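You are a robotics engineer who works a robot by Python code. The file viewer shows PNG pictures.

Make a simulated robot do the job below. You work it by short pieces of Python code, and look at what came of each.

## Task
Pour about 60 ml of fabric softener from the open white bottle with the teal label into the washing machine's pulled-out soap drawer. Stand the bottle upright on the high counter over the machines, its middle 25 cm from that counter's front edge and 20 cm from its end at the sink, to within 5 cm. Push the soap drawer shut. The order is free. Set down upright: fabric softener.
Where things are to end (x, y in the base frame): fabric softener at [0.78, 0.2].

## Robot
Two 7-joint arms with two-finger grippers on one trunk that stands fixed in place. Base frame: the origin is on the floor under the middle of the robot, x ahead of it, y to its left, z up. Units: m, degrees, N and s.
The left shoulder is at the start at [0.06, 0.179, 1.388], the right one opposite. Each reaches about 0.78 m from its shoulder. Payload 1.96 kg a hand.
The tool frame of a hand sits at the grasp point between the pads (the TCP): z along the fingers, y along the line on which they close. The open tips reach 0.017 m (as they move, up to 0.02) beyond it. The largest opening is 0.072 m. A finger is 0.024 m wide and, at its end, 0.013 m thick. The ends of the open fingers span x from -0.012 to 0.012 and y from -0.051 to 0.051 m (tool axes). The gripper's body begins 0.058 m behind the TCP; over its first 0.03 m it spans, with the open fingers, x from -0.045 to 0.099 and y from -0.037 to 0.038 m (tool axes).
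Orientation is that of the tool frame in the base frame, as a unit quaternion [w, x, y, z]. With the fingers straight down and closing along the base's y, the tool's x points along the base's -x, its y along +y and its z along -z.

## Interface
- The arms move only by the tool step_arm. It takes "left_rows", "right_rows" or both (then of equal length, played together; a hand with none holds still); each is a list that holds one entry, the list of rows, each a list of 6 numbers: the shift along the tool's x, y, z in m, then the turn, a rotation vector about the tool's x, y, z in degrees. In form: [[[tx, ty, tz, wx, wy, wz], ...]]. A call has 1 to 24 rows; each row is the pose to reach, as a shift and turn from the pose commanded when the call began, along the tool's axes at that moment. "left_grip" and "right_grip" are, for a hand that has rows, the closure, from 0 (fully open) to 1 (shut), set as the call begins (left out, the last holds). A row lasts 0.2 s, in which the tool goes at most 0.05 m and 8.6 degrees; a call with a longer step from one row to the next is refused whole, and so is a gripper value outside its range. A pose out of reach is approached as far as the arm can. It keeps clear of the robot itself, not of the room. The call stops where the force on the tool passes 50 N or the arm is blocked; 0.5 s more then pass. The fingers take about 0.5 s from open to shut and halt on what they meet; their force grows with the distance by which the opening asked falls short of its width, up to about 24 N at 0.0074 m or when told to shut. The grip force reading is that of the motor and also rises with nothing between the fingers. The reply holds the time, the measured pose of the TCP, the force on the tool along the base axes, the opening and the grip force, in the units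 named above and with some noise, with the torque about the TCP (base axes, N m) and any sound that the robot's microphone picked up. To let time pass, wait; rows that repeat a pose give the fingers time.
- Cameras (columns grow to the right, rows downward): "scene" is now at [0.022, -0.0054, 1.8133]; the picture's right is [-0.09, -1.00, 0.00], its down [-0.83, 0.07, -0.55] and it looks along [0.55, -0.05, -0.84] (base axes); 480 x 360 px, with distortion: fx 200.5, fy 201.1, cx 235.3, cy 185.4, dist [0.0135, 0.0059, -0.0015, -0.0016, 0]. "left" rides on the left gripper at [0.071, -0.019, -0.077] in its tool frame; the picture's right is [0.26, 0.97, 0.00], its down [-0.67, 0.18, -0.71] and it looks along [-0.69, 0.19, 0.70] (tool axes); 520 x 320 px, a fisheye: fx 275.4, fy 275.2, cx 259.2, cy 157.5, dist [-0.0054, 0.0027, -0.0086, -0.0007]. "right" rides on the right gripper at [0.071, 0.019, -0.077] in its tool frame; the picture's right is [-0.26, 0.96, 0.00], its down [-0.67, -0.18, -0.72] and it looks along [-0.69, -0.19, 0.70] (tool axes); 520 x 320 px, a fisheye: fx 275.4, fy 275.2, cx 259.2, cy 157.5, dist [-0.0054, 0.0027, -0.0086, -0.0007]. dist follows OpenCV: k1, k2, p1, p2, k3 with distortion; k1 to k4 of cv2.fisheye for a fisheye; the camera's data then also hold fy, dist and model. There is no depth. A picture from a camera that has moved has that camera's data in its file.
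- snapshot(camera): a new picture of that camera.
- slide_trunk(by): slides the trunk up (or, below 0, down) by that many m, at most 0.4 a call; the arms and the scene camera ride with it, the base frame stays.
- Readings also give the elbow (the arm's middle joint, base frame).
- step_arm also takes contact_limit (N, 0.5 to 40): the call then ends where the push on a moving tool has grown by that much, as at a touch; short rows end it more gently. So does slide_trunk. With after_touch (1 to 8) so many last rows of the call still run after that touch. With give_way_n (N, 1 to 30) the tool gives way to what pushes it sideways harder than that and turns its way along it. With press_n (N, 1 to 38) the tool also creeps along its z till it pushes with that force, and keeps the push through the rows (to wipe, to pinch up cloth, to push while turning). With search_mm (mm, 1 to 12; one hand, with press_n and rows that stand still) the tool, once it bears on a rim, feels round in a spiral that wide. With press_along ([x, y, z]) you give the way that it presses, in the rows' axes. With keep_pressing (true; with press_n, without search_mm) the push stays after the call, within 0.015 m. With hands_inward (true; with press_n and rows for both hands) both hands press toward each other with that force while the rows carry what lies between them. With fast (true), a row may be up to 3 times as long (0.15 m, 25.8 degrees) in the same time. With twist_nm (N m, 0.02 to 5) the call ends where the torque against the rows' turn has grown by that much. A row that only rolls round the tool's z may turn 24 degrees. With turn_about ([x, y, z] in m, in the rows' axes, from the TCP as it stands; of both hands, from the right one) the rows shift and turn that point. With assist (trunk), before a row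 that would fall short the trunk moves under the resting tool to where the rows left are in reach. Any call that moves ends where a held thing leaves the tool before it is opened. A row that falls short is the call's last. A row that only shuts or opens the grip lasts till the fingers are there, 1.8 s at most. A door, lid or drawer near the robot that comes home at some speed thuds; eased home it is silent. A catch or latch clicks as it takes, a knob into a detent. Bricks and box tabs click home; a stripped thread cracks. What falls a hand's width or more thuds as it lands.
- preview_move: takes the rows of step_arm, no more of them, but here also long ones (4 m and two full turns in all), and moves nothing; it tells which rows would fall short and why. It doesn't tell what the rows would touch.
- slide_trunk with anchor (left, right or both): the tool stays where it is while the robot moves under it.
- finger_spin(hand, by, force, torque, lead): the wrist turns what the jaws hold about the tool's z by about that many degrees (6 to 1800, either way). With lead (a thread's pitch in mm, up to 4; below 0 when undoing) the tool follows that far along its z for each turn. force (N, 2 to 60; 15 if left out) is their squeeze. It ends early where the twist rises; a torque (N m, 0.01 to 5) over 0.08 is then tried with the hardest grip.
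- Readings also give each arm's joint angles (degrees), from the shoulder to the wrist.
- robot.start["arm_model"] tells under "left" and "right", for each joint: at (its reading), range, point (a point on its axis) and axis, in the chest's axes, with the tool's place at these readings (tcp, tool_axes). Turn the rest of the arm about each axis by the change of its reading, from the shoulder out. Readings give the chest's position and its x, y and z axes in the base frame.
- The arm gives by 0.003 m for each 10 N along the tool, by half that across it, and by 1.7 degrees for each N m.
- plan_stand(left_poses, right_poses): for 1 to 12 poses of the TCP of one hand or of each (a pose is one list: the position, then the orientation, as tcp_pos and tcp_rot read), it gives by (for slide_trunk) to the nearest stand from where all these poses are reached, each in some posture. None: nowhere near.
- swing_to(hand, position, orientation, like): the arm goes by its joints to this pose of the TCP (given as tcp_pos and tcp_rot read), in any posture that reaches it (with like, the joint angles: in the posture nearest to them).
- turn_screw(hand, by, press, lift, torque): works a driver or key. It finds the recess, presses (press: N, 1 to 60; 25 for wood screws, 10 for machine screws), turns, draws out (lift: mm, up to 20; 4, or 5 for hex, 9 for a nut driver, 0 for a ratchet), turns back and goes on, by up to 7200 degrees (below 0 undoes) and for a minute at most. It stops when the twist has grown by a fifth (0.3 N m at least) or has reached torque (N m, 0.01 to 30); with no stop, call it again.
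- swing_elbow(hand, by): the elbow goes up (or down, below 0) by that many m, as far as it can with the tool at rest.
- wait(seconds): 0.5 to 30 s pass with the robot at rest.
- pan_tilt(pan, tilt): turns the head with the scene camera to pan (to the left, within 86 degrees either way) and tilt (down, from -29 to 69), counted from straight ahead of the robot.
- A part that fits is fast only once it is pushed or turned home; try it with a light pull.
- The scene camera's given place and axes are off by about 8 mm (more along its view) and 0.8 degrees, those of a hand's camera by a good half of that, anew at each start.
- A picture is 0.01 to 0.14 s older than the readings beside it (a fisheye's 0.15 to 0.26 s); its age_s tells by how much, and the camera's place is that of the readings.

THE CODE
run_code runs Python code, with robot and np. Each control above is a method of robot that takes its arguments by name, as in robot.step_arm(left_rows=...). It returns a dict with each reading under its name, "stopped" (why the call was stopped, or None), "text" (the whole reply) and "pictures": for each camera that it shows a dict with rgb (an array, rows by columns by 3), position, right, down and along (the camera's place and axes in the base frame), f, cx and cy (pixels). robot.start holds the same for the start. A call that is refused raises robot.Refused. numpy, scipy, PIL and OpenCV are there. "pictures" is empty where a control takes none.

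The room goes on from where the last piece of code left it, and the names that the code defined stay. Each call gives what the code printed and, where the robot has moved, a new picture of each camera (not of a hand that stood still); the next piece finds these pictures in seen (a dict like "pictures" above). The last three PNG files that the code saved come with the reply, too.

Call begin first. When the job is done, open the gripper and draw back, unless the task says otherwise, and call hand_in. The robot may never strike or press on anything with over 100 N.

Request:
begin()

```text
The code runs in /workdir/runs/start0.
t: 0.0
left_tcp_pos: [0.3299, 0.5379, 1.3894]
left_tcp_rot: [0.0, 0.0, 1.0, 0.0]
left_contact_force: [0.5, -0.1, -0.4]
left_wrist_torque: [0.01, 0.01, 0.03]
left_finger_gap: 0.0719
left_finger_force: 0.1
left_joint angles: [4.0, 51.8, -84.9, 81.8, -128.4, -91.1, 95.5]
left_elbow: [0.2714, 0.2268, 1.5529]
right_tcp_pos: [0.3898, -0.0974, 1.306]
right_tcp_rot: [-0.001, -0.001, 1.0, -0.001]
right_contact_force: [1.3, -0.2, 0.4]
right_wrist_torque: [0.01, -0.02, 0.0]
right_finger_gap: 0.072
right_finger_force: 0.1
right_joint angles: [4.8, 6.9, 19.3, 119.9, -2.9, 53.6, 16.1]
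right_elbow: [0.1263, -0.1716, 1.649]
trunk travel left (down, up): [-0.933, 0.057]
chest position: [0.002, 0.0018, 1.3886]
chest axes: [[1.0, 0.0004, -0.0016], [-0.0004, 1.0, -0.001], [0.0016, 0.001, 1.0]]
head pan, tilt: [-5.1, 56.6]
at 0 s; pictures: scene, right, left
```

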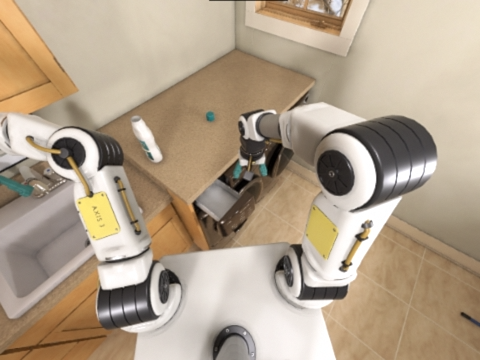

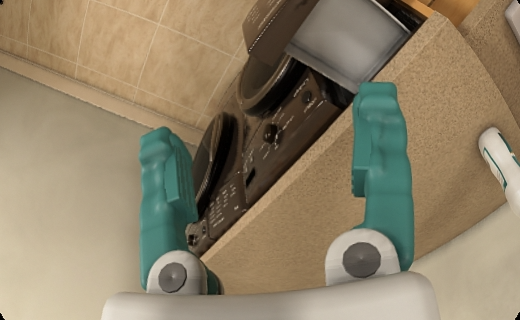

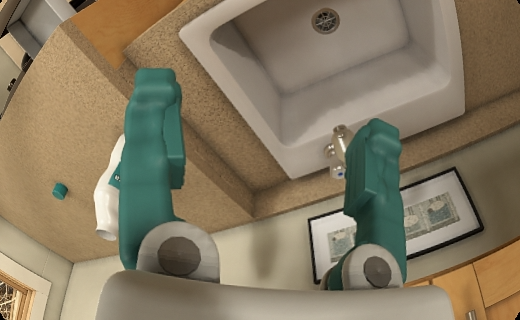

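```python
import numpy as np, cv2
from PIL import Image
print(robot.start.keys())
for k,v in robot.start.items():
    if k not in('pictures',): print(k, v)
for k,v in robot.start['pictures'].items():
    print(k,{a:b for a,b in v.items() if a!='rgb'})
def save(p,name,s=2,crop=None):
    im=p['rgb'] if isinstance(p,dict) else p
    im=np.asarray(im).astype(np.uint8)
    if crop: im=im[crop[1]:crop[3],crop[0]:crop[2]]
    im=cv2.resize(im,None,fx=s,fy=s,interpolation=cv2.INTER_CUBIC)
    Image.fromarray(im).save(name)
save(robot.start['pictures']['scene'],'s.png',3)
save(robot.start['pictures']['right'],'r.png',2.5)
save(robot.start['pictures']['left'],'l.png',2.5)
```

```text
dict_keys(['stopped', 'text', 't', 'left_tcp_pos', 'left_tcp_rot', 'left_contact_force', 'left_wrist_torque', 'left_finger_gap', 'left_finger_force', 'left_joint angles', 'left_elbow', 'right_tcp_pos', 'right_tcp_rot', 'right_contact_force', 'right_wrist_torque', 'right_finger_gap', 'right_finger_force', 'right_joint angles', 'right_elbow', 'trunk travel left (down, up)', 'chest position', 'chest axes', 'head pan, tilt', 'pictures', 'arm_model'])
stopped None
text t: 0.0
left_tcp_pos: [0.3299, 0.5379, 1.3894]
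left_tcp_rot: [0.0, 0.0, 1.0, 0.0]
left_contact_force: [0.5, -0.1, -0.4]
left_wrist_torque: [0.01, 0.01, 0.03]
left_finger_gap: 0.0719
left_finger_force: 0.1
left_joint angles: [4.0, 51.8, -84.9, 81.8, -128.4, -91.1, 95.5]
left_elbow: [0.2714, 0.2268, 1.5529]
right_tcp_pos: [0.3898, -0.0974, 1.306]
right_tcp_rot: [-0.001, -0.001, 1.0, -0.001]
right_contact_force: [1.3, -0.2, 0.4]
right_wrist_torque: [0.01, -0.02, 0.0]
right_finger_gap: 0.072
right_finger_force: 0.1
right_joint angles: [4.8, 6.9, 19.3, 119.9, -2.9, 53.6, 16.1]
right_elbow: [0.1263, -0.1716, 1.649]
trunk travel left (down, up): [-0.933, 0.057]
chest position: [0.002, 0.0018, 1.3886]
chest axes: [[1.0, 0.0004, -0.0016], [-0.0004, 1.0, -0.001], [0.0016, 0.001, 1.0]]
head pan, tilt: [-5.1, 56.6]
t 0.0
left_tcp_pos [0.3299, 0.5379, 1.3894]
left_tcp_rot [0.0, 0.0, 1.0, 0.0]
left_contact_force [0.5, -0.1, -0.4]
left_wrist_torque [0.01, 0.01, 0.03]
left_finger_gap 0.0719
left_finger_force 0.1
left_joint angles [4.0, 51.8, -84.9, 81.8, -128.4, -91.1, 95.5]
left_elbow [0.2714, 0.2268, 1.5529]
right_tcp_pos [0.3898, -0.0974, 1.306]
right_tcp_rot [-0.001, -0.001, 1.0, -0.001]
right_contact_force [1.3, -0.2, 0.4]
right_wrist_torque [0.01, -0.02, 0.0]
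right_finger_gap 0.072
right_finger_force 0.1
right_joint angles [4.8, 6.9, 19.3, 119.9, -2.9, 53.6, 16.1]
right_elbow [0.1263, -0.1716, 1.649]
trunk travel left (down, up) [-0.933, 0.057]
chest position [0.002, 0.0018, 1.3886]
chest axes [[1.0, 0.0004, -0.0016], [-0.0004, 1.0, -0.001], [0.0016, 0.001, 1.0]]
head pan, tilt [-5.1, 56.6]
arm_model {'left': {'at': [3.97, 51.79, -84.94, 81.79, -128.43, -91.07, 95.53], 'range': [[-129.0, 129.0], [-18.0, 155.0], [-147.0, 147.0], [2.0, 147.0], [-164.0, 164.0], [-115.0, 55.0], [-172.0, 172.0]], 'point': [[0.058, 0.1773, -0.0993], [0.0578, 0.1772, 0.0007], [0.1212, 0.1816, 0.0508], [0.2687, 0.2262, 0.1656], [0.3053, 0.3228, 0.1892], [0.3261, 0.5346, 0.1936], [0.3262, 0.5348, 0.1236]], 'axis': [[-0.0016, -0.001, 1.0], [-0.0692, 0.9976, 0.0009], [-0.7829, -0.0538, -0.6198], [-0.622, 0.0446, 0.7818], [-0.0975, -0.995, -0.0208], [0.9952, -0.0976, 0.0023], [-0.0025, -0.0019, 1.0]], 'slides': [False, False, False, False, False, False, False], 'tcp': [0.3265, 0.535, 0.0056], 'tool_axes': [[-1.0, 0.0012, -0.0025], [0.0012, 1.0, 0.0019], [0.0025, 0.0019, -1.0]]}, 'right': {'at': [4.79, 6.88, 19.31, 119.88, -2.9, 53.65, 16.08], 'range': [[-129.0, 129.0], [-18.0, 155.0], [-147.0, 147.0], [2.0, 147.0], [-164.0, 164.0], [-115.0, 55.0], [-172.0, 172.0]], 'point': [[0.058, -0.1798, -0.0997], [0.0578, -0.1799, 0.0003], [0.0674, -0.1808, 0.0807], [0.1229, -0.1742, 0.2645], [0.2206, -0.1478, 0.2331], [0.3856, -0.1002, 0.1073], [0.3857, -0.1002, 0.0373]], 'axis': [[0.0016, 0.001, -1.0], [0.0836, 0.9965, 0.0011], [0.1178, -0.011, 0.993], [-0.2484, 0.9678, 0.0402], [0.775, 0.2234, -0.5912], [-0.2775, 0.9607, -0.0006], [0.002, 0.0, -1.0]], 'slides': [False, False, False, False, False, False, False], 'tcp': [0.3859, -0.1002, -0.0807], 'tool_axes': [[-1.0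, -0.0005, -0.002], [-0.0005, 1.0, 0.0], [0.002, 0.0, -1.0]]}}
scene {'position': array([ 0.022 , -0.0054,  1.8133]), 'right': array([-0.0893, -0.996 ,  0.0011]), 'down': array([-0.8324,  0.074 , -0.5492]), 'along': array([ 0.547 , -0.05  , -0.8357]), 'f': 200.5, 'cx': 235.3, 'cy': 185.4, 'fy': 201.1, 'dist': array([ 0.0135,  0.0059, -0.0015, -0.0016,  0.    ]), 'model': 'radial', 'age_s': 0.049}
right {'position': array([ 0.3191, -0.08  ,  1.3827]), 'right': array([ 0.2602,  0.9656, -0.0014]), 'down': array([ 0.6746, -0.1807,  0.7158]), 'along': array([ 0.6909, -0.1872, -0.6983]), 'f': 275.4, 'cx': 259.2, 'cy': 157.5, 'fy': 275.2, 'dist': array([-0.0054,  0.0027, -0.0086, -0.0007]), 'model': 'fisheye', 'age_s': 0.249}
left {'position': array([0.2602, 0.5181, 1.4678]), 'right': array([-2.622e-01,  9.651e-01,  7.000e-04]), 'down': array([0.6755, 0.1829, 0.7143]), 'along': array([ 0.6892,  0.1877, -0.6998]), 'f': 275.4, 'cx': 259.2, 'cy': 157.5, 'fy': 275.2, 'dist': array([-0.0054,  0.0027, -0.0086, -0.0007]), 'model': 'fisheye', 'age_s': 0.201}
at 0 s; pictures: s.png, r.png, l.png
```

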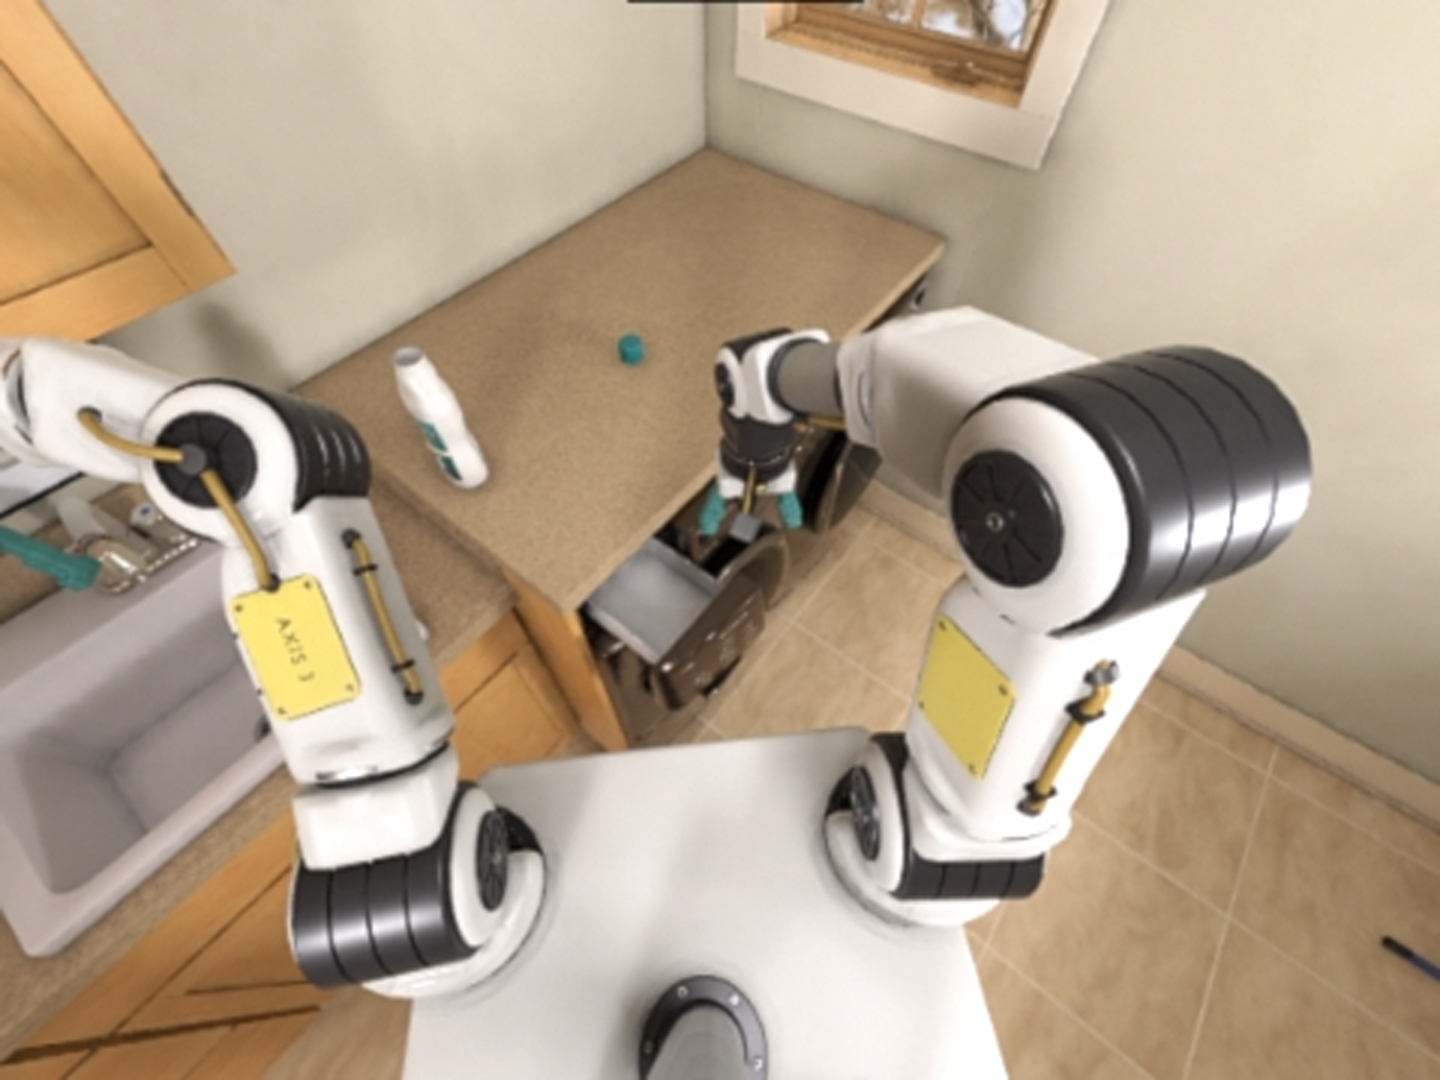

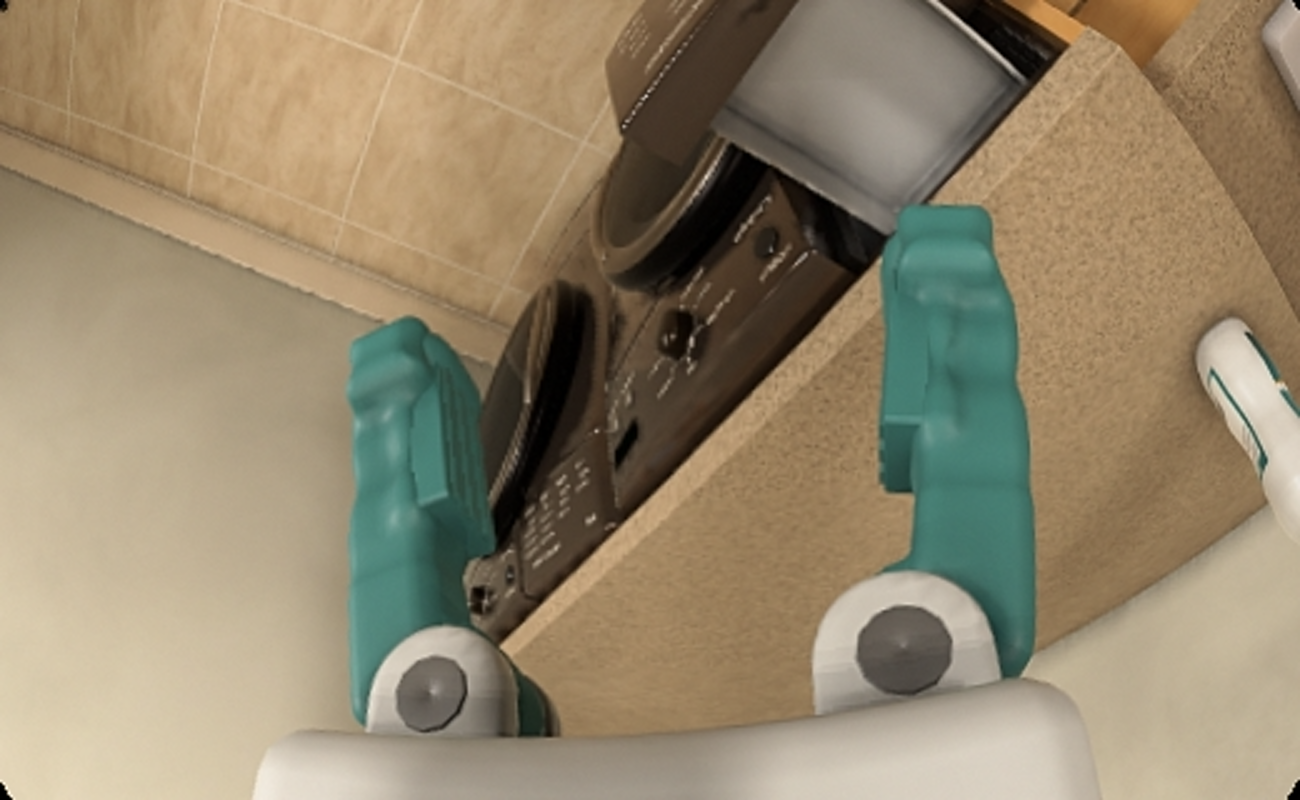

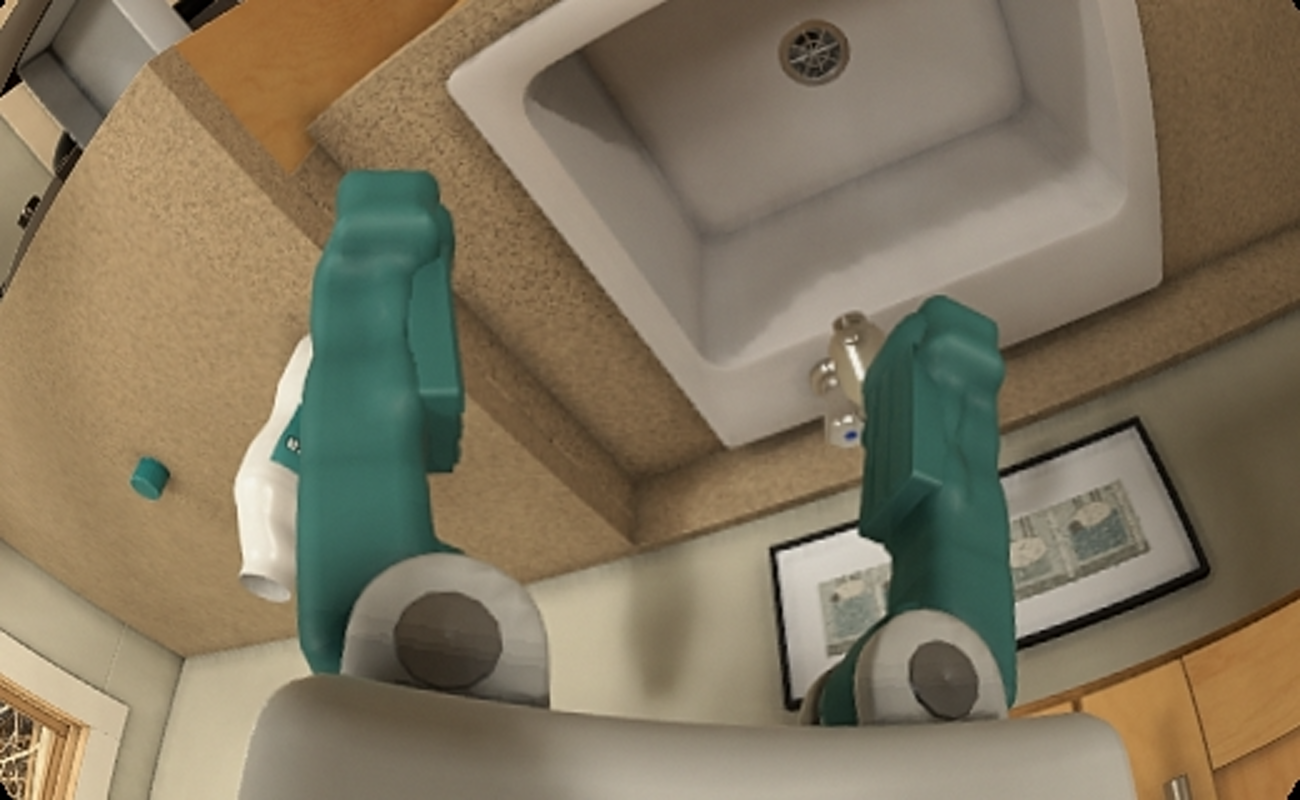

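```python
from scipy.spatial.transform import Rotation as Rot
np.set_printoptions(precision=4,suppress=True,linewidth=150)
def K(p): return np.array([[p['f'],0,p['cx']],[0,p.get('fy',p['f']),p['cy']],[0,0,1.]])
def Rc(p): return np.array([p['right'],p['down'],p['along']]).T
def ray(p,u,v):
    if p['model']=='fisheye':
        x=(u-p['cx'])/p['f'];y=(v-p['cy'])/p['fy'];td=np.hypot(x,y);k=p['dist'];th=td
        for i in range(20):
            th=td/(1+k[0]*th**2+k[1]*th**4+k[2]*th**6+k[3]*th**8)
        d=np.array([x/td*np.sin(th),y/td*np.sin(th),np.cos(th)]) if td>1e-9 else np.array([0,0,1.])
    else:
        q=cv2.undistortPoints(np.array([[[u,v]]],float),K(p),np.array(p['dist'],float))[0,0]
        d=np.array([q[0],q[1],1.])
    d=Rc(p)@d
    return np.array(p['position'],float),d/np.linalg.norm(d)
def proj(p,X):
    X=np.atleast_2d(X);c=(X-p['position'])@Rc(p)
    if p['model']=='fisheye':
        r=np.hypot(c[:,0],c[:,1]);th=np.arctan2(r,c[:,2]);k=p['dist']
        td=th*(1+k[0]*th**2+k[1]*th**4+k[2]*th**6+k[3]*th**8)
        return np.c_[p['cx']+p['f']*td*c[:,0]/r,p['cy']+p['fy']*td*c[:,1]/r]
    return cv2.projectPoints(c,np.zeros(3),np.zeros(3),K(p),np.array(p['dist'],float))[0][:,0]
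def tri(*obs):
    A=np.zeros((3,3));b=np.zeros(3);rs=[]
    for p,u,v in obs:
        o,d=ray(p,u,v);M=np.eye(3)-np.outer(d,d);A+=M;b+=M@o;rs.append((o,M))
    X=np.linalg.solve(A,b)
    return X,[round(float(np.linalg.norm(M@(X-o))),4) for o,M in rs]
def onz(p,u,v,z):
    o,d=ray(p,u,v);return o+d*(z-o[2])/d[2]
def px(u,v,s): return ((u+.5)/s-.5,(v+.5)/s-.5)
S0,R0,L0=[robot.start['pictures'][k] for k in('scene','right','left')]
print('counter corner',tri((S0,*px(567,607,3)),(R0,*px(1115,42,2.5)),(L0,*px(153,62,2.5))))
print('cap',tri((S0,*px(630,350,3)),(L0,*px(149,478,2.5))))
print('mouth',tri((S0,*px(407,356,3)),(L0,*px(265,586,2.5))))
print('far corner',tri((S0,*px(706,148,3)),(L0,*px(184,657,2.5))))
print('tray right corner',tri((S0,*px(718,585,3)),(R0,*px(712,127,2.5))))
```

```text
counter corner (array([0.4623, 0.169 , 1.0154]), [0.0115, 0.0036, 0.0095])
cap (array([1.0015, 0.0527, 1.0494]), [0.009, 0.009])
mouth (array([0.7542, 0.3473, 1.2555]), [0.0036, 0.0036])
far corner (array([ 1.8293, -0.1724,  1.0353]), [0.0145, 0.0145])
tray right corner (array([ 0.485 , -0.0762,  1.0182]), [0.0118, 0.0118])
at 0 s; pictures: none, as the robot has not moved
```

```python
for z in (1.015,1.03):
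    print(z)
    for n,(u,v) in dict(corner=(567,607),farfront=(946,240),farback=(706,148),backleft=(290,388),bottlebase=(468,476),edge=(660,522)).items():
        print(n,onz(S0,*px(u,v,3),z))
    for n,(u,v) in dict(corner=(1115,42),e1=(520,660),e2=(800,365),e3=(1000,160),b=(1230,345),end=(1290,325)).items():
        print('R',n,onz(R0,*px(u,v,2.5),z))
    for n,(u,v) in dict(corner=(153,62),back=(632,541),e1=(300,243),f=(40,215)).items():
        print('L',n,onz(L0,*px(u,v,2.5),z))
```

```text
1.015
corner [0.474  0.1643 1.015 ]
farfront [ 1.3974 -0.7069  1.015 ]
farback [ 1.9125 -0.1745  1.015 ]
backleft [0.9991 0.7067 1.015 ]
bottlebase [0.7481 0.344  1.015 ]
edge [0.6204 0.0177 1.015 ]
R corner [0.4611 0.1729 1.015 ]
R e1 [ 1.1552 -0.4944  1.015 ]
R e2 [ 0.6817 -0.0616  1.015 ]
R e3 [0.5364 0.0891 1.015 ]
R b [0.7597 0.3648 1.015 ]
R end [0.7512 0.4529 1.015 ]
L corner [0.4528 0.1754 1.015 ]
L back [0.9592 0.687  1.015 ]
L e1 [0.6072 0.3093 1.015 ]
L f [ 0.619 -0.005  1.015]
1.03
corner [0.4656 0.1611 1.03  ]
farfront [ 1.3715 -0.6937  1.03  ]
farback [ 1.8769 -0.1713  1.03  ]
backleft [0.9807 0.6933 1.03  ]
bottlebase [0.7344 0.3374 1.03  ]
edge [0.6091 0.0173 1.03  ]
R corner [0.4553 0.1626 1.03  ]
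R e1 [ 1.1211 -0.4775  1.03  ]
R e2 [ 0.6669 -0.0624  1.03  ]
R e3 [0.5275 0.0822 1.03  ]
R b [0.7417 0.3467 1.03  ]
R end [0.7336 0.4312 1.03  ]
L corner [0.4464 0.1868 1.03  ]
L back [0.936  0.6814 1.03  ]
L e1 [0.5957 0.3162 1.03  ]
L f [0.6071 0.0124 1.03  ]
at 0 s; pictures: none, as the robot has not moved
```

```python
last=robot.start
def q2R(q): return Rot.from_quat([q[1],q[2],q[3],q[0]])
def R2q(R):
    q=R.as_quat();return [float(q[3]),float(q[0]),float(q[1]),float(q[2])]
def pose(h,r=None):
    r=r or last
    return np.array(r[h+'_tcp_pos'],float),q2R(r[h+'_tcp_rot'])
def frame(z,x):
    z=np.array(z,float);z/=np.linalg.norm(z);x=np.array(x,float);x=x-z*(x@z);x/=np.linalg.norm(x)
    return Rot.from_matrix(np.c_[x,np.cross(z,x),z])
def rel(p0,R0_,p,R):
    return [float(a) for a in np.r_[R0_.inv().apply(np.array(p)-p0),(R0_.inv()*R).as_rotvec(degrees=True)]]
def interp(p0,Ra,p,R,dp=0.03,da=6):
    rv=(Ra.inv()*R).as_rotvec()
    n=int(max(1,np.ceil(np.linalg.norm(p-p0)/dp),np.ceil(np.degrees(np.linalg.norm(rv))/da)))
    return [(p0+(p-p0)*i/n,Ra*Rot.from_rotvec(rv*i/n)) for i in range(1,n+1)]
def show(r,h=None):
    for hh in ([h] if h else ['left','right']):
        print(hh,'pos',r[hh+'_tcp_pos'],'rot',r[hh+'_tcp_rot'],'F',r[hh+'_contact_force'],'T',r[hh+'_wrist_torque'],'gap',r[hh+'_finger_gap'],r[hh+'_finger_force'],'\n   j',r[hh+'_joint angles'],'elb',r[hh+'_elbow'])
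    print('t',r['t'],'stopped',r['stopped'],'chest',r.get('chest position'))
def follow(h,path,grip=None,**kw):
    global last
    p0,Ra=pose(h)
    for i in range(0,len(path),24):
        ch=path[i:i+24]
        a={h+'_rows':[[rel(p0,Ra,p,R) for p,R in ch]]}
        if grip is not None: a[h+'_grip']=grip
        last=robot.step_arm(**a,**kw)
        if last['stopped']: print('STOP',last['stopped']);break
        p0,Ra=ch[-1]
    return last
def move(h,p=None,R=None,dp=0.03,da=6,grip=None,**kw):
    p0,Ra=pose(h)
    p=p0 if p is None else np.array(p,float);R=Ra if R is None else R
    r=follow(h,interp(p0,Ra,p,R,dp,da),grip,**kw)
    p1,R1=pose(h);e=np.linalg.norm(p1-p);ea=np.degrees((R1.inv()*R).magnitude())
    if e>0.004 or ea>1.5: print('off by',e,ea)
    return r
def prev(h,*poses):
    p0,Ra=pose(h)
    r=robot.preview_move(**{h+'_rows':[[rel(p0,Ra,np.array(p,float),R) for p,R in poses]]})
    print(r['text']);return r
def snap(c):
    return robot.snapshot(camera=c)['pictures'][c]
def Rz(a): return Rot.from_euler('z',a,degrees=True)
p,R=pose('right')
prev('right',([0.33,-0.03,1.24],R))
print('chest front',onz(S0,*px(490,770,3),1.29),onz(S0,*px(862,728,3),1.29))
```

```text
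every row is in reach
chest front [0.1675 0.1641 1.29  ] [ 0.1742 -0.1564  1.29  ]
at 0 s; pictures: scene
```

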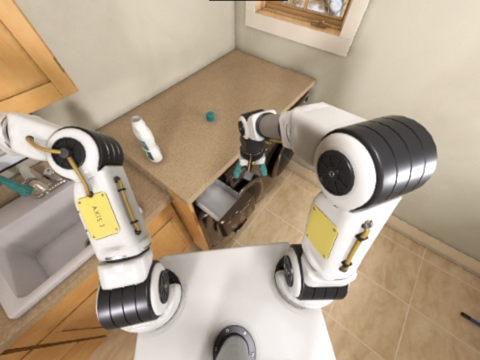

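```python
Rdown=q2R([0,0,1,0])
tR=Rz(50)*Rdown
prev('right',([0.37,-0.12,1.21],tR))
r=move('right',[0.37,-0.12,1.21],tR);show(r,'right')
R1=snap('right');save(R1,'r.png',2.5)
```

```text
every row is in reach
right pos [0.37, -0.1215, 1.209] rot [0.001, -0.422, 0.907, -0.001] F [0.1, 1.6, 0.1] T [0.01, 0.01, 0.01] gap 0.072 0.0 
   j [10.2, 17.0, 21.7, 129.9, -11.2, 34.6, -30.1] elb [0.1704, -0.1839, 1.6371]
t 2.8 stopped None chest [0.0021, 0.0018, 1.3886]
at 3 s; pictures: scene, right, r.png
```

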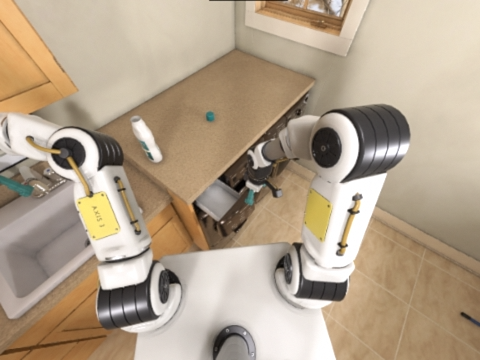

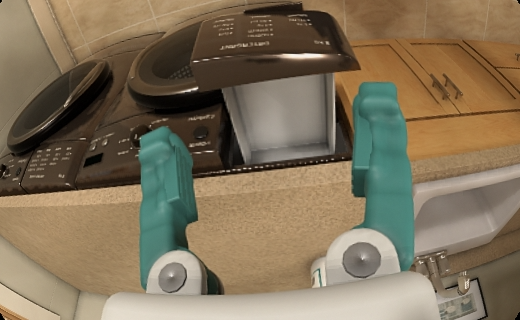

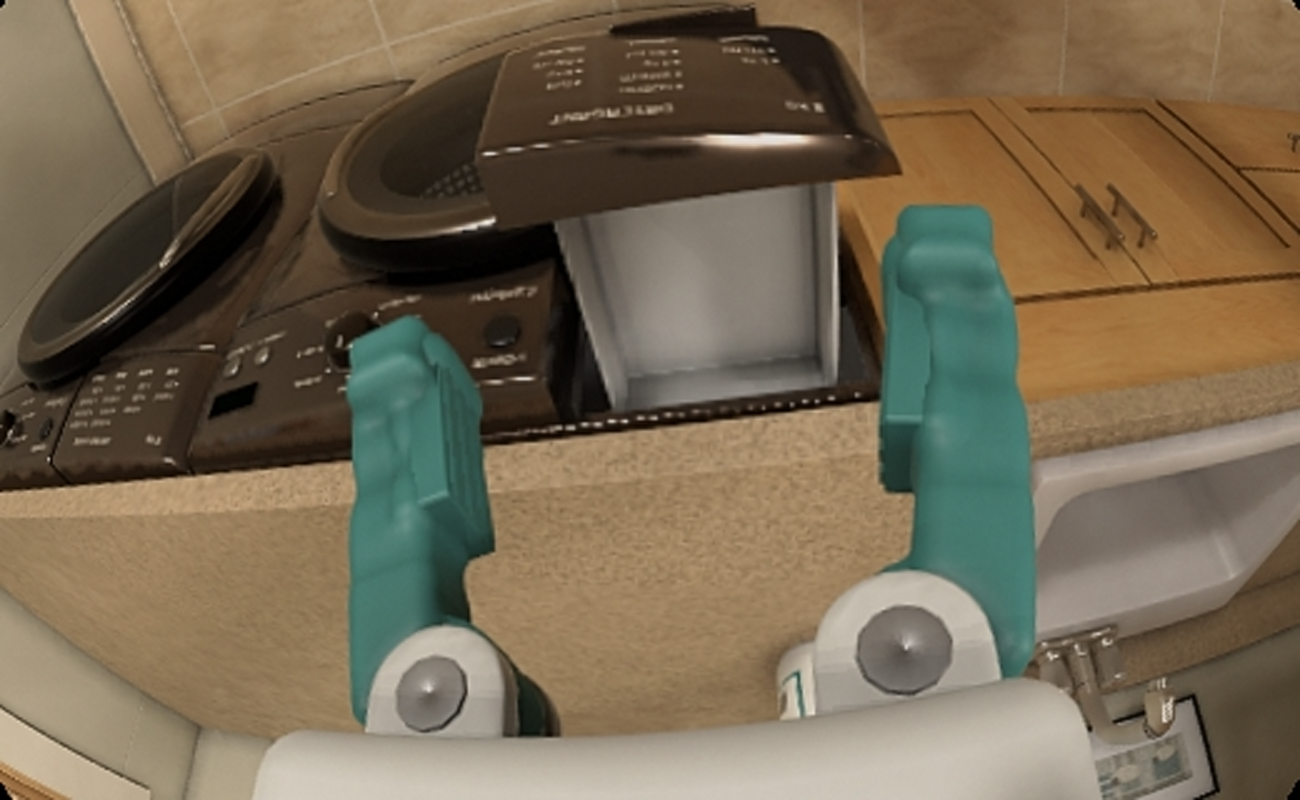

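```python
tR=Rz(100)*Rdown
prev('right',([0.49,-0.15,1.19],tR))
r=move('right',[0.49,-0.15,1.19],tR);show(r,'right')
R2=snap('right');save(R2,'r.png',2.5)
S1=snap('scene');save(S1,'s.png',7,(160,140,300,260))
```

```text
every row is in reach
right pos [0.4884, -0.1497, 1.1903] rot [0.001, 0.767, -0.642, 0.0] F [0.2, 0.3, -0.5] T [0.02, -0.01, 0.0] gap 0.072 0.1 
   j [18.1, 39.7, 27.2, 100.4, -24.1, 45.7, -79.3] elb [0.2497, -0.2234, 1.5748]
t 5.2 stopped None chest [0.0042, 0.0006, 1.3874]
at 5 s; pictures: scene, right, r.png, s.png
```

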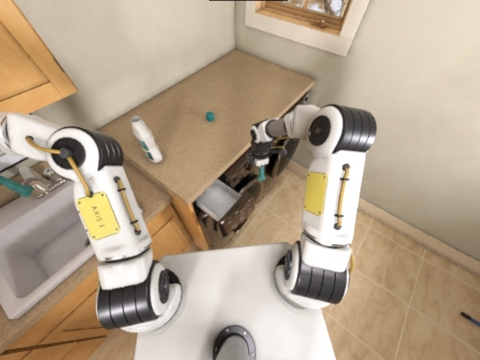

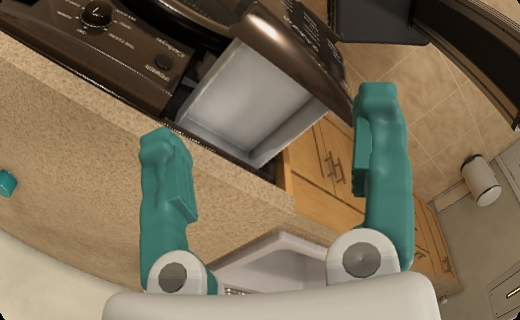

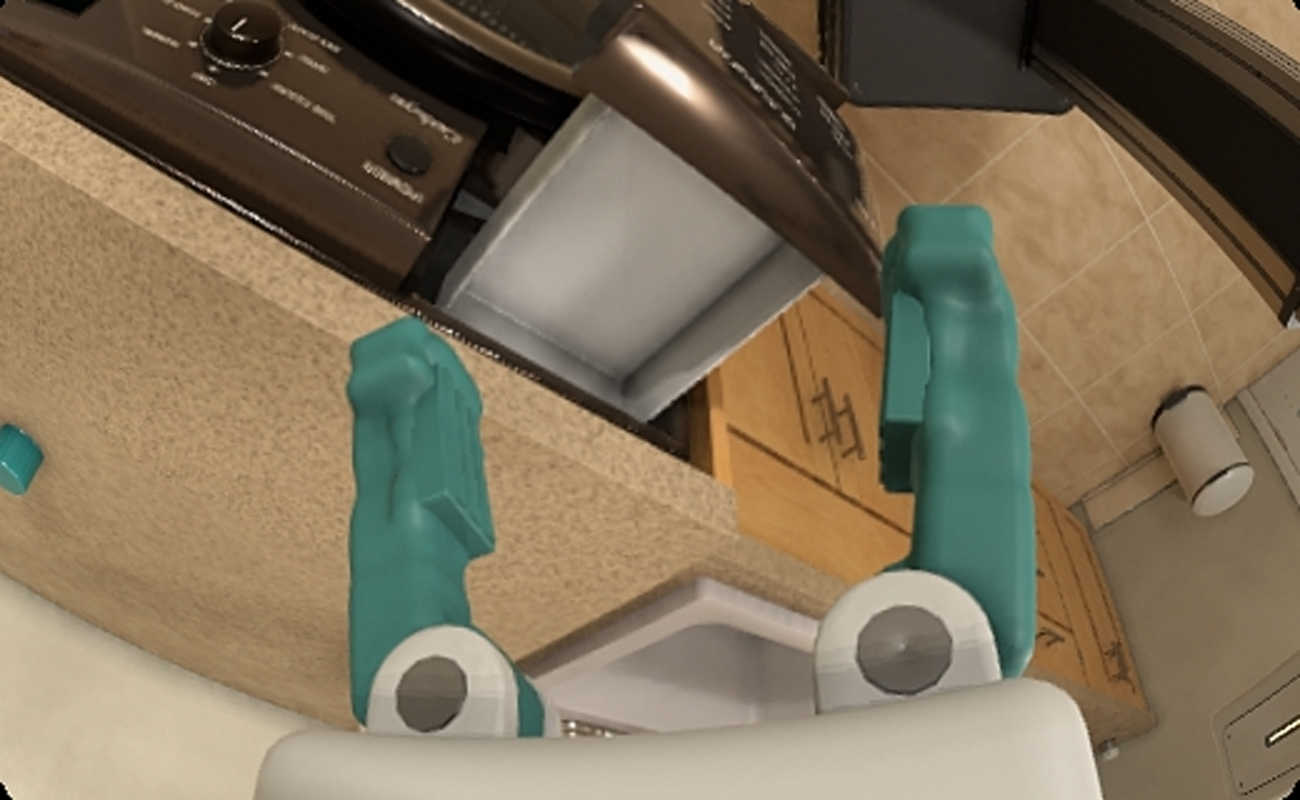

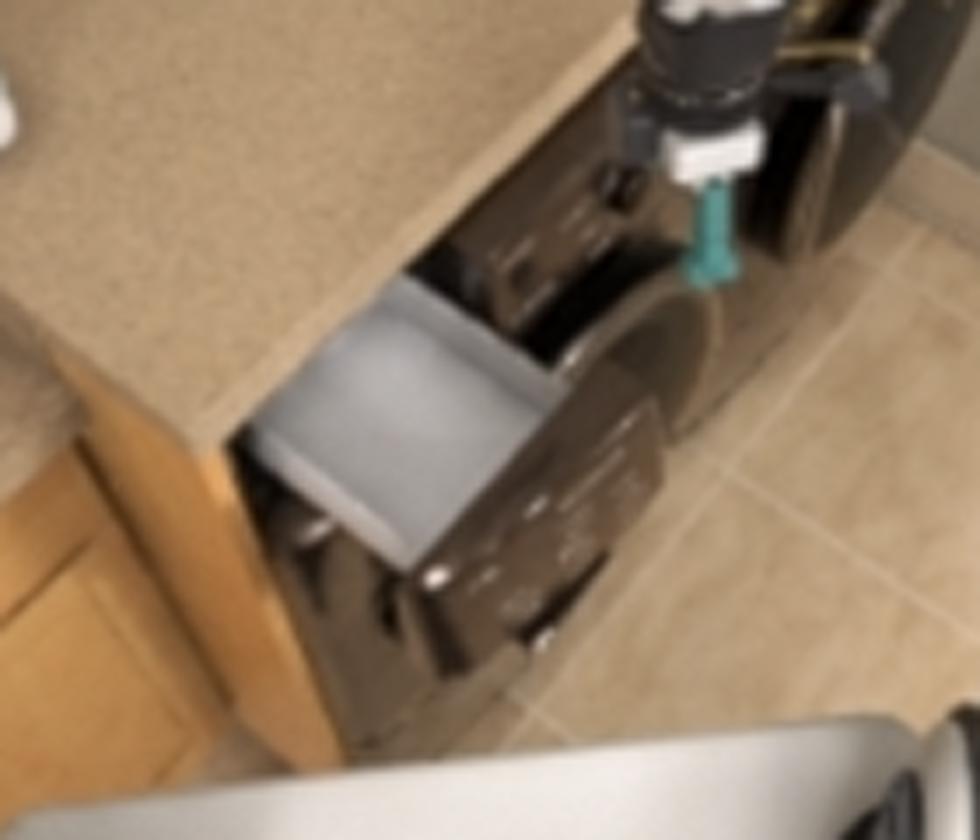

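```python
def P(p,u,v,s=2.5): return (p,*px(u,v,s))
C0=np.array([0.46,0.17,0]);ang=-44.0
def cf(X):
    e=np.array([np.cos(np.radians(ang)),np.sin(np.radians(ang)),0]);n=np.array([-e[1],e[0],0])
    d=np.asarray(X)-C0;return np.array([d@e,d@n,X[2]])
def bf(a,b,z):
    e=np.array([np.cos(np.radians(ang)),np.sin(np.radians(ang)),0]);n=np.array([-e[1],e[0],0])
    return C0+a*e+b*n+np.array([0,0,z])
def T(name,*o):
    X,res=tri(*o);print(name,X,res,'cf',cf(X));return X
T('counter corner',P(R0,1115,42),P(R2,737,533))
T('counter corner low',P(R0,1087,27),P(R2,733,489))
T('tray back left bottom',P(R1,820,358),P(R2,622,385),P(R0,1008,88))
T('tray back right bottom',P(R1,628,377),P(R2,462,292))
T('panel back right top',P(R1,497,229),P(R2,574,76),P(R0,680,166))
T('panel front right top',P(R1,478,155),P(R0,622,132))
T('knob',P(R0,673,333),P(R2,243,27),P(R1,345,338))
T('button',P(R0,766,241),P(R2,408,154),P(R1,502,331))
T('machine panel corner',P(R0,812,250),P(R2,430,239),P(R1,548,378))
T('cap',P(R2,15,460),P(L0,149,478),P(S0,630,350,3))
T('tray left top at panel',P(R1,836,181),P(R2,824,275))
T('tray right top at panel',P(R1,556,221),P(R2,592,94))
```

```text
counter corner [0.4587 0.1701 1.0171] [0.0017, 0.0017] cf [-0.001  -0.0008  1.0171]
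counter corner low [0.4596 0.1697 0.9815] [0.0031, 0.0031] cf [-0.     -0.0005  0.9815]
tray back left bottom [0.5381 0.1551 0.8868] [0.0055, 0.0037, 0.0067] cf [0.0665 0.0436 0.8868]
tray back right bottom [0.6338 0.0402 0.8961] [0.0011, 0.0011] cf [0.2152 0.0273 0.8961]
panel back right top [ 0.5288 -0.1182  0.9546] [0.0008, 0.0031, 0.0038] cf [ 0.2496 -0.1595  0.9546]
panel front right top [ 0.5049 -0.1497  0.9324] [0.0012, 0.0012] cf [ 0.2544 -0.1988  0.9324]
knob [ 0.7312 -0.1713  0.8897] [0.0031, 0.0026, 0.0025] cf [ 0.4322 -0.0572  0.8897]
button [ 0.6413 -0.068   0.9021] [0.0018, 0.002, 0.0002] cf [ 0.2958 -0.0453  0.9021]
machine panel corner [ 0.623  -0.0346  0.9499] [0.0034, 0.0017, 0.0021] cf [ 0.2594 -0.0339  0.9499]
cap [1.0193 0.0452 1.0377] [0.0058, 0.0095, 0.0128] cf [0.4891 0.2988 1.0377]
tray left top at panel [0.3975 0.0268 0.9322] [0.0032, 0.0032] cf [ 0.0545 -0.1464  0.9322]
tray right top at panel [ 0.5253 -0.09    0.9157] [0.0056, 0.0056] cf [ 0.2276 -0.1417  0.9157]
at 5 s; pictures: none, as the robot has not moved
```

```python
AM=robot.start['arm_model']
def fk(h,q,chest=None):
    m=AM[h];pts=np.array(m['point'],float);ax=np.array(m['axis'],float)
    R=Rot.identity();t=np.zeros(3);out=[]
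    for i in range(7):
        out.append(R.apply(pts[i])+t)
        Ri=Rot.from_rotvec(ax[i]/np.linalg.norm(ax[i])*np.radians(q[i]-m['at'][i]))
        t=R.apply(pts[i]-Ri.apply(pts[i]))+t;R=R*Ri
    c=np.array(last['chest position'] if chest is None else chest)
    Rt=R*Rot.from_matrix(np.array(m['tool_axes']).T)
    return R.apply(m['tcp'])+t+c,Rt,np.array(out)+c
p,R,J=fk('right',last['right_joint angles']);print(p,R2q(R),last['right_tcp_pos'],J)
from scipy.optimize import least_squares
def ik(h,p,R,q0,chest=None,w=0.0002):
    rg=np.array(AM[h]['range'],float);q0=np.clip(np.array(q0,float),rg[:,0]+3,rg[:,1]-3)
    def f(q):
        pp,RR,_=fk(h,q,chest)
        return np.r_[(pp-p)*10,(R.inv()*RR).as_rotvec()*2,(q-q0)*w]
    s=least_squares(f,q0,bounds=(rg[:,0]+2,rg[:,1]-2),max_nfev=60)
    return s.x,np.linalg.norm(s.fun[:3])/10,np.degrees(np.linalg.norm(s.fun[3:6])/2)
last=robot.pan_tilt(pan=22,tilt=40)
S2=snap('scene');save(S2,'s.png',3)
```

```text
[ 0.4891 -0.1509  1.1927] [0.0012208921810877489, -0.7666075288996498, 0.6421143533059309, -0.0007505565676485637] [0.4884, -0.1497, 1.1903] [[ 0.0622 -0.1792  1.2877]
 [ 0.062  -0.1793  1.3877]
 [ 0.1111 -0.1954  1.45  ]
 [ 0.253  -0.2254  1.576 ]
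 [ 0.3458 -0.2053  1.5289]
 [ 0.4886 -0.151   1.3807]
 [ 0.4888 -0.1509  1.3107]]
at 6 s; pictures: scene, s.png
```

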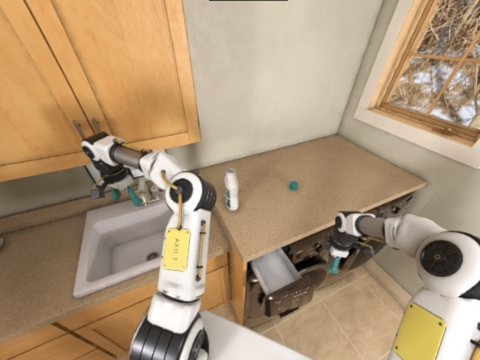

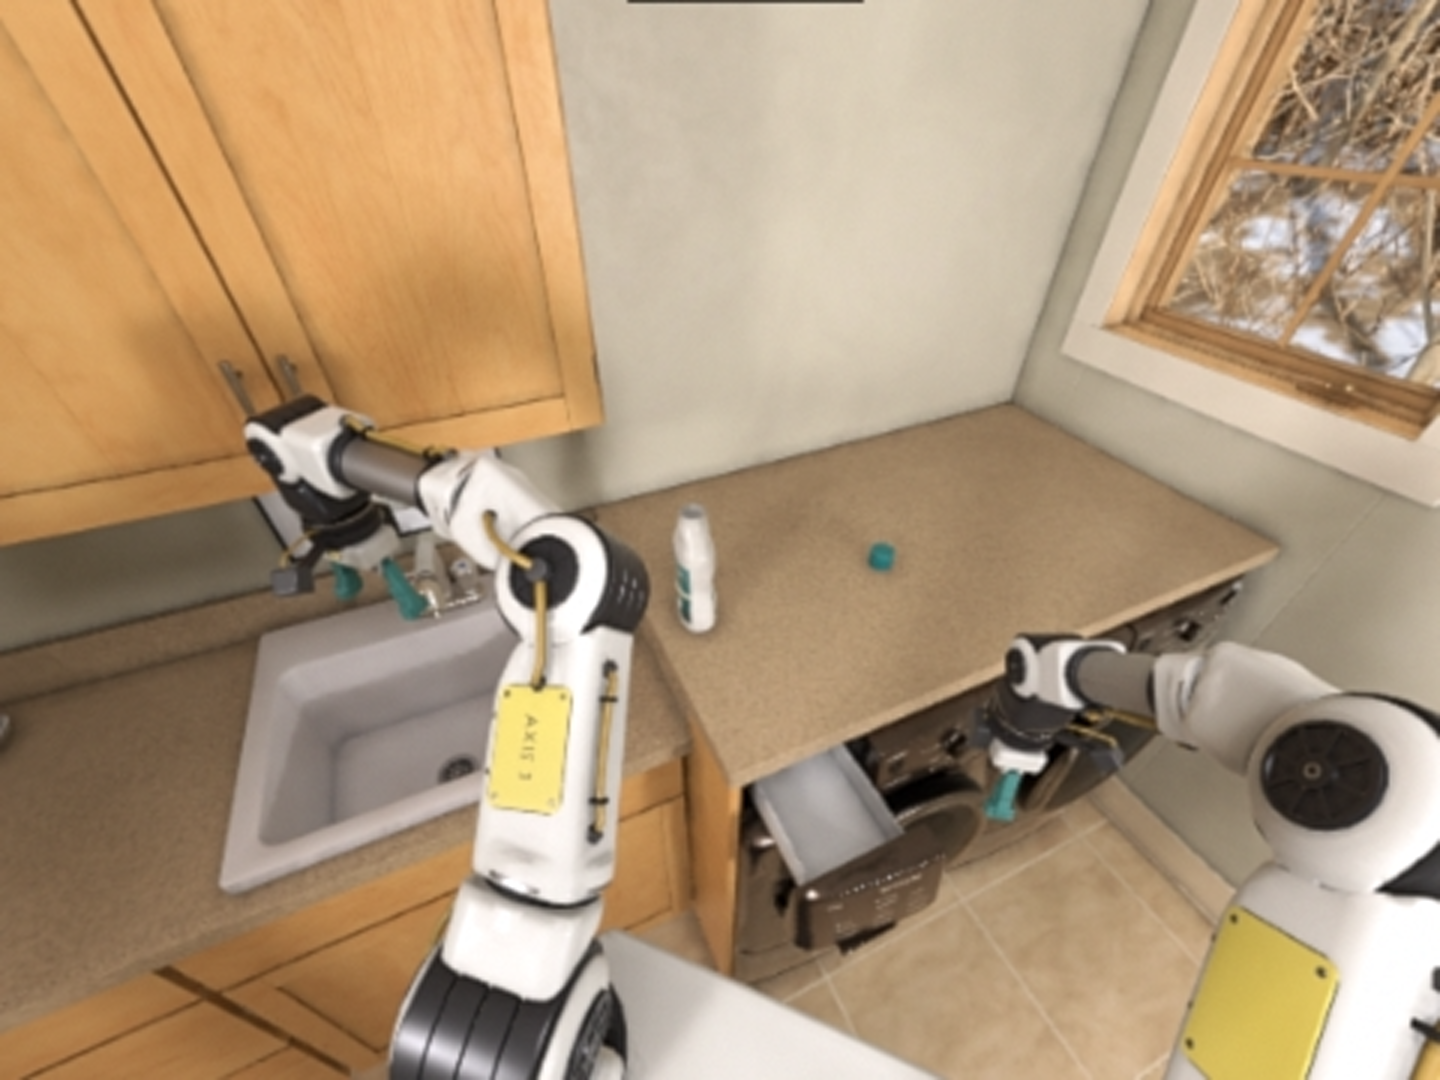

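```python
def side(az,pitch=0,roll=0):
    z=np.array([np.cos(np.radians(az))*np.cos(np.radians(pitch)),np.sin(np.radians(az))*np.cos(np.radians(pitch)),-np.sin(np.radians(pitch))])
    return frame(z,[0,0,1])*Rot.from_euler('z',roll,degrees=True)
rng=np.random.default_rng(0)
def sols(h,p,R,chest,n=14):
    rg=np.array(AM[h]['range'],float);out=[]
    for i in range(n):
        q,e,ea=ik(h,np.array(p),R,rng.uniform(rg[:,0],rg[:,1]),chest)
        if e<0.003 and ea<1: out.append(q)
    return out
for cz in (1.388,1.25):
  ch=np.array([0.002,0.002,cz])
  for az in (30,45):
    print('cz',cz,'az',az)
    for q in sols('left',[0.755,0.355,1.13],side(az),ch,8): print(q.round(0),fk('left',q,ch)[2][3])
```

```text
cz 1.388 az 30
cz 1.388 az 45
cz 1.25 az 30
[ 21.  77.  26.  54.  19. -47. 141.] [0.3168 0.2628 1.2829]
[ -18.   92.  -67.   54.   67.  -20. -170.] [0.3255 0.1248 1.2279]
[ -19.  116. -112.   54.  -71.   -1.   14.] [0.306  0.1304 1.1454]
[ 38. 103.  87.  53. 162.  47. -76.] [0.2876 0.3148 1.1891]
[ -18.   92.  -67.   54.   67.  -20. -170.] [0.3256 0.125  1.2285]
[ 38. 108.  96.  54. -23. -46.  98.] [0.2843 0.3118 1.1728]
[ -18.   92.  -67.   54.   67.  -20. -170.] [0.3255 0.1249 1.228 ]
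[ 35. 119. 118.  54. -36. -41.  86.] [0.2789 0.293  1.1362]
cz 1.25 az 45
[ 17.  88.  42.  35.  26. -56. 119.] [0.3251 0.2375 1.2343]
[ 15. 118. 145.  35. 122.  49. -93.] [0.3077 0.2267 1.149 ]
[ -4.  85. -27.  35. -95.  41. -47.] [0.3318 0.1747 1.2426]
[   6.   83.    5.   35. -123.   49.  -51.] [0.3308 0.2047 1.2485]
[ 15. 118. 145.  35. -58. -49.  87.] [0.3077 0.2267 1.1489]
[  -3.   84.  -21.   35. -100.   42.  -47.] [0.3319 0.1797 1.2452]
[-10.  90. -50.  35. -71.  34. -48.] [0.3301 0.1562 1.2284]
[ 15. 118. 145.  35. -58. -49.  87.] [0.3076 0.2268 1.1487]
at 6 s; pictures: none, as the robot has not moved
```

```python
def Ry(a): return Rot.from_euler('y',a,degrees=True)
tR=Rz(72)*Ry(-38)*Rdown
prev('right',([0.60,0.12,1.2],tR))
r=move('right',[0.60,0.12,1.2],tR);show(r,'right')
R3=snap('right');save(R3['rgb'][::-1,::-1],'r.png',2.5)
```

```text
every row is in reach
right pos [0.6007, 0.1188, 1.2024] rot [0.264, -0.556, 0.764, 0.193] F [-0.5, 0.4, -0.4] T [-0.02, 0.0, 0.02] gap 0.072 0.0 
   j [-0.4, 67.1, 38.4, 61.4, -3.6, 35.9, -58.7] elb [0.3195, -0.156, 1.4671]
t 9.0 stopped None chest [0.004, 0.0012, 1.388]
at 9 s; pictures: scene, right, r.png
```

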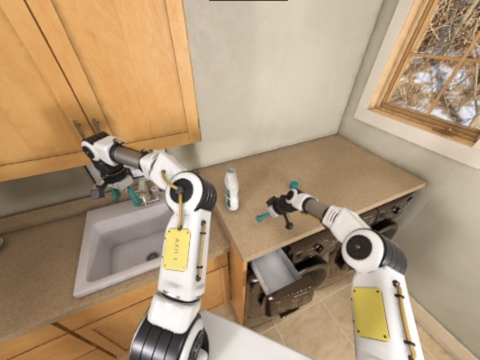

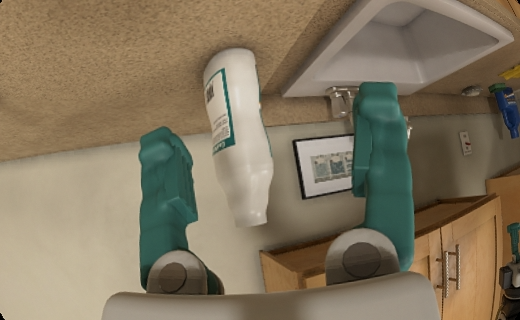

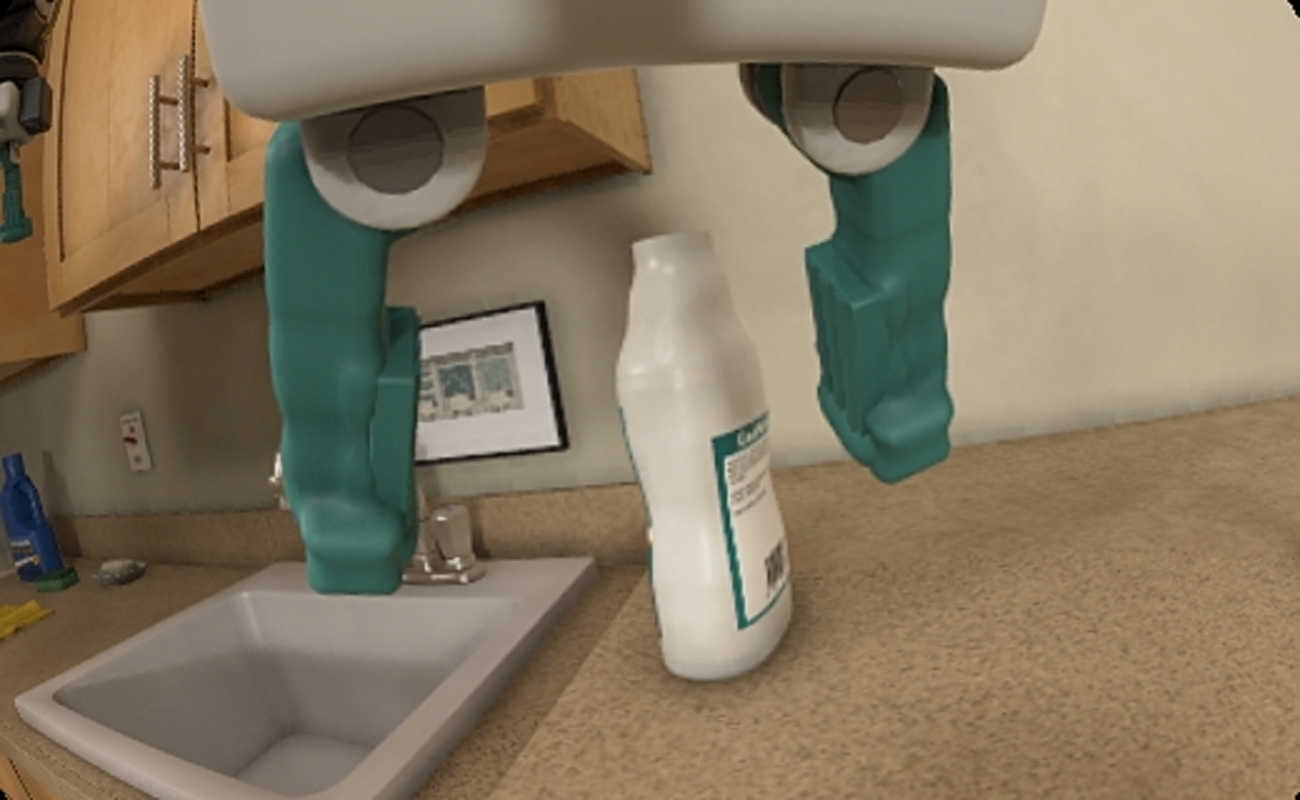

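```python
def PF(p,u,v,s=2.5):
    a,b=px(u,v,s);return (p,519-a,319-b)
T('mouth',PF(R3,671,238),P(S2,692,512,3),P(L0,265,586))
X=T('cab back bottom',PF(R3,650,172),PF(R3,650,172),P(S2,604,425,3))
o,d=ray(*PF(R3,650,172))
for t in np.arange(0.7,1.0,0.05): print(cf(o+t*d))
o,d=ray(*P(S2,604,425,3))
for t in np.arange(0.8,1.1,0.05): print('front',cf(o+t*d))
T('cab handle', PF(R3,183,167),P(S2,297,392,3))
```

```text
mouth [0.7559 0.3511 1.2605] [0.0039, 0.0089, 0.0097] cf [0.087  0.3358 1.2605]
cab back bottom [0.8683 0.5529 1.3442] [0.0112, 0.0112, 0.0225] cf [0.0277 0.559  1.3442]
[0.0226 0.6288 1.365 ]
[0.0124 0.6767 1.3753]
[0.0022 0.7245 1.3857]
[-0.008   0.7723  1.3961]
[-0.0183  0.8202  1.4065]
[-0.0285  0.868   1.4169]
[-0.0387  0.9158  1.4273]
front [-0.052   0.3002  1.47  ]
front [-0.0419  0.3434  1.447 ]
front [-0.0317  0.3866  1.4239]
front [-0.0216  0.4298  1.4009]
front [-0.0114  0.473   1.3778]
front [-0.0012  0.5162  1.3547]
front [0.0089 0.5594 1.3317]
cab handle [0.4754 0.7719 1.4916] [0.0275, 0.0275] cf [-0.407   0.4437  1.4916]
at 9 s; pictures: none, as the robot has not moved
```

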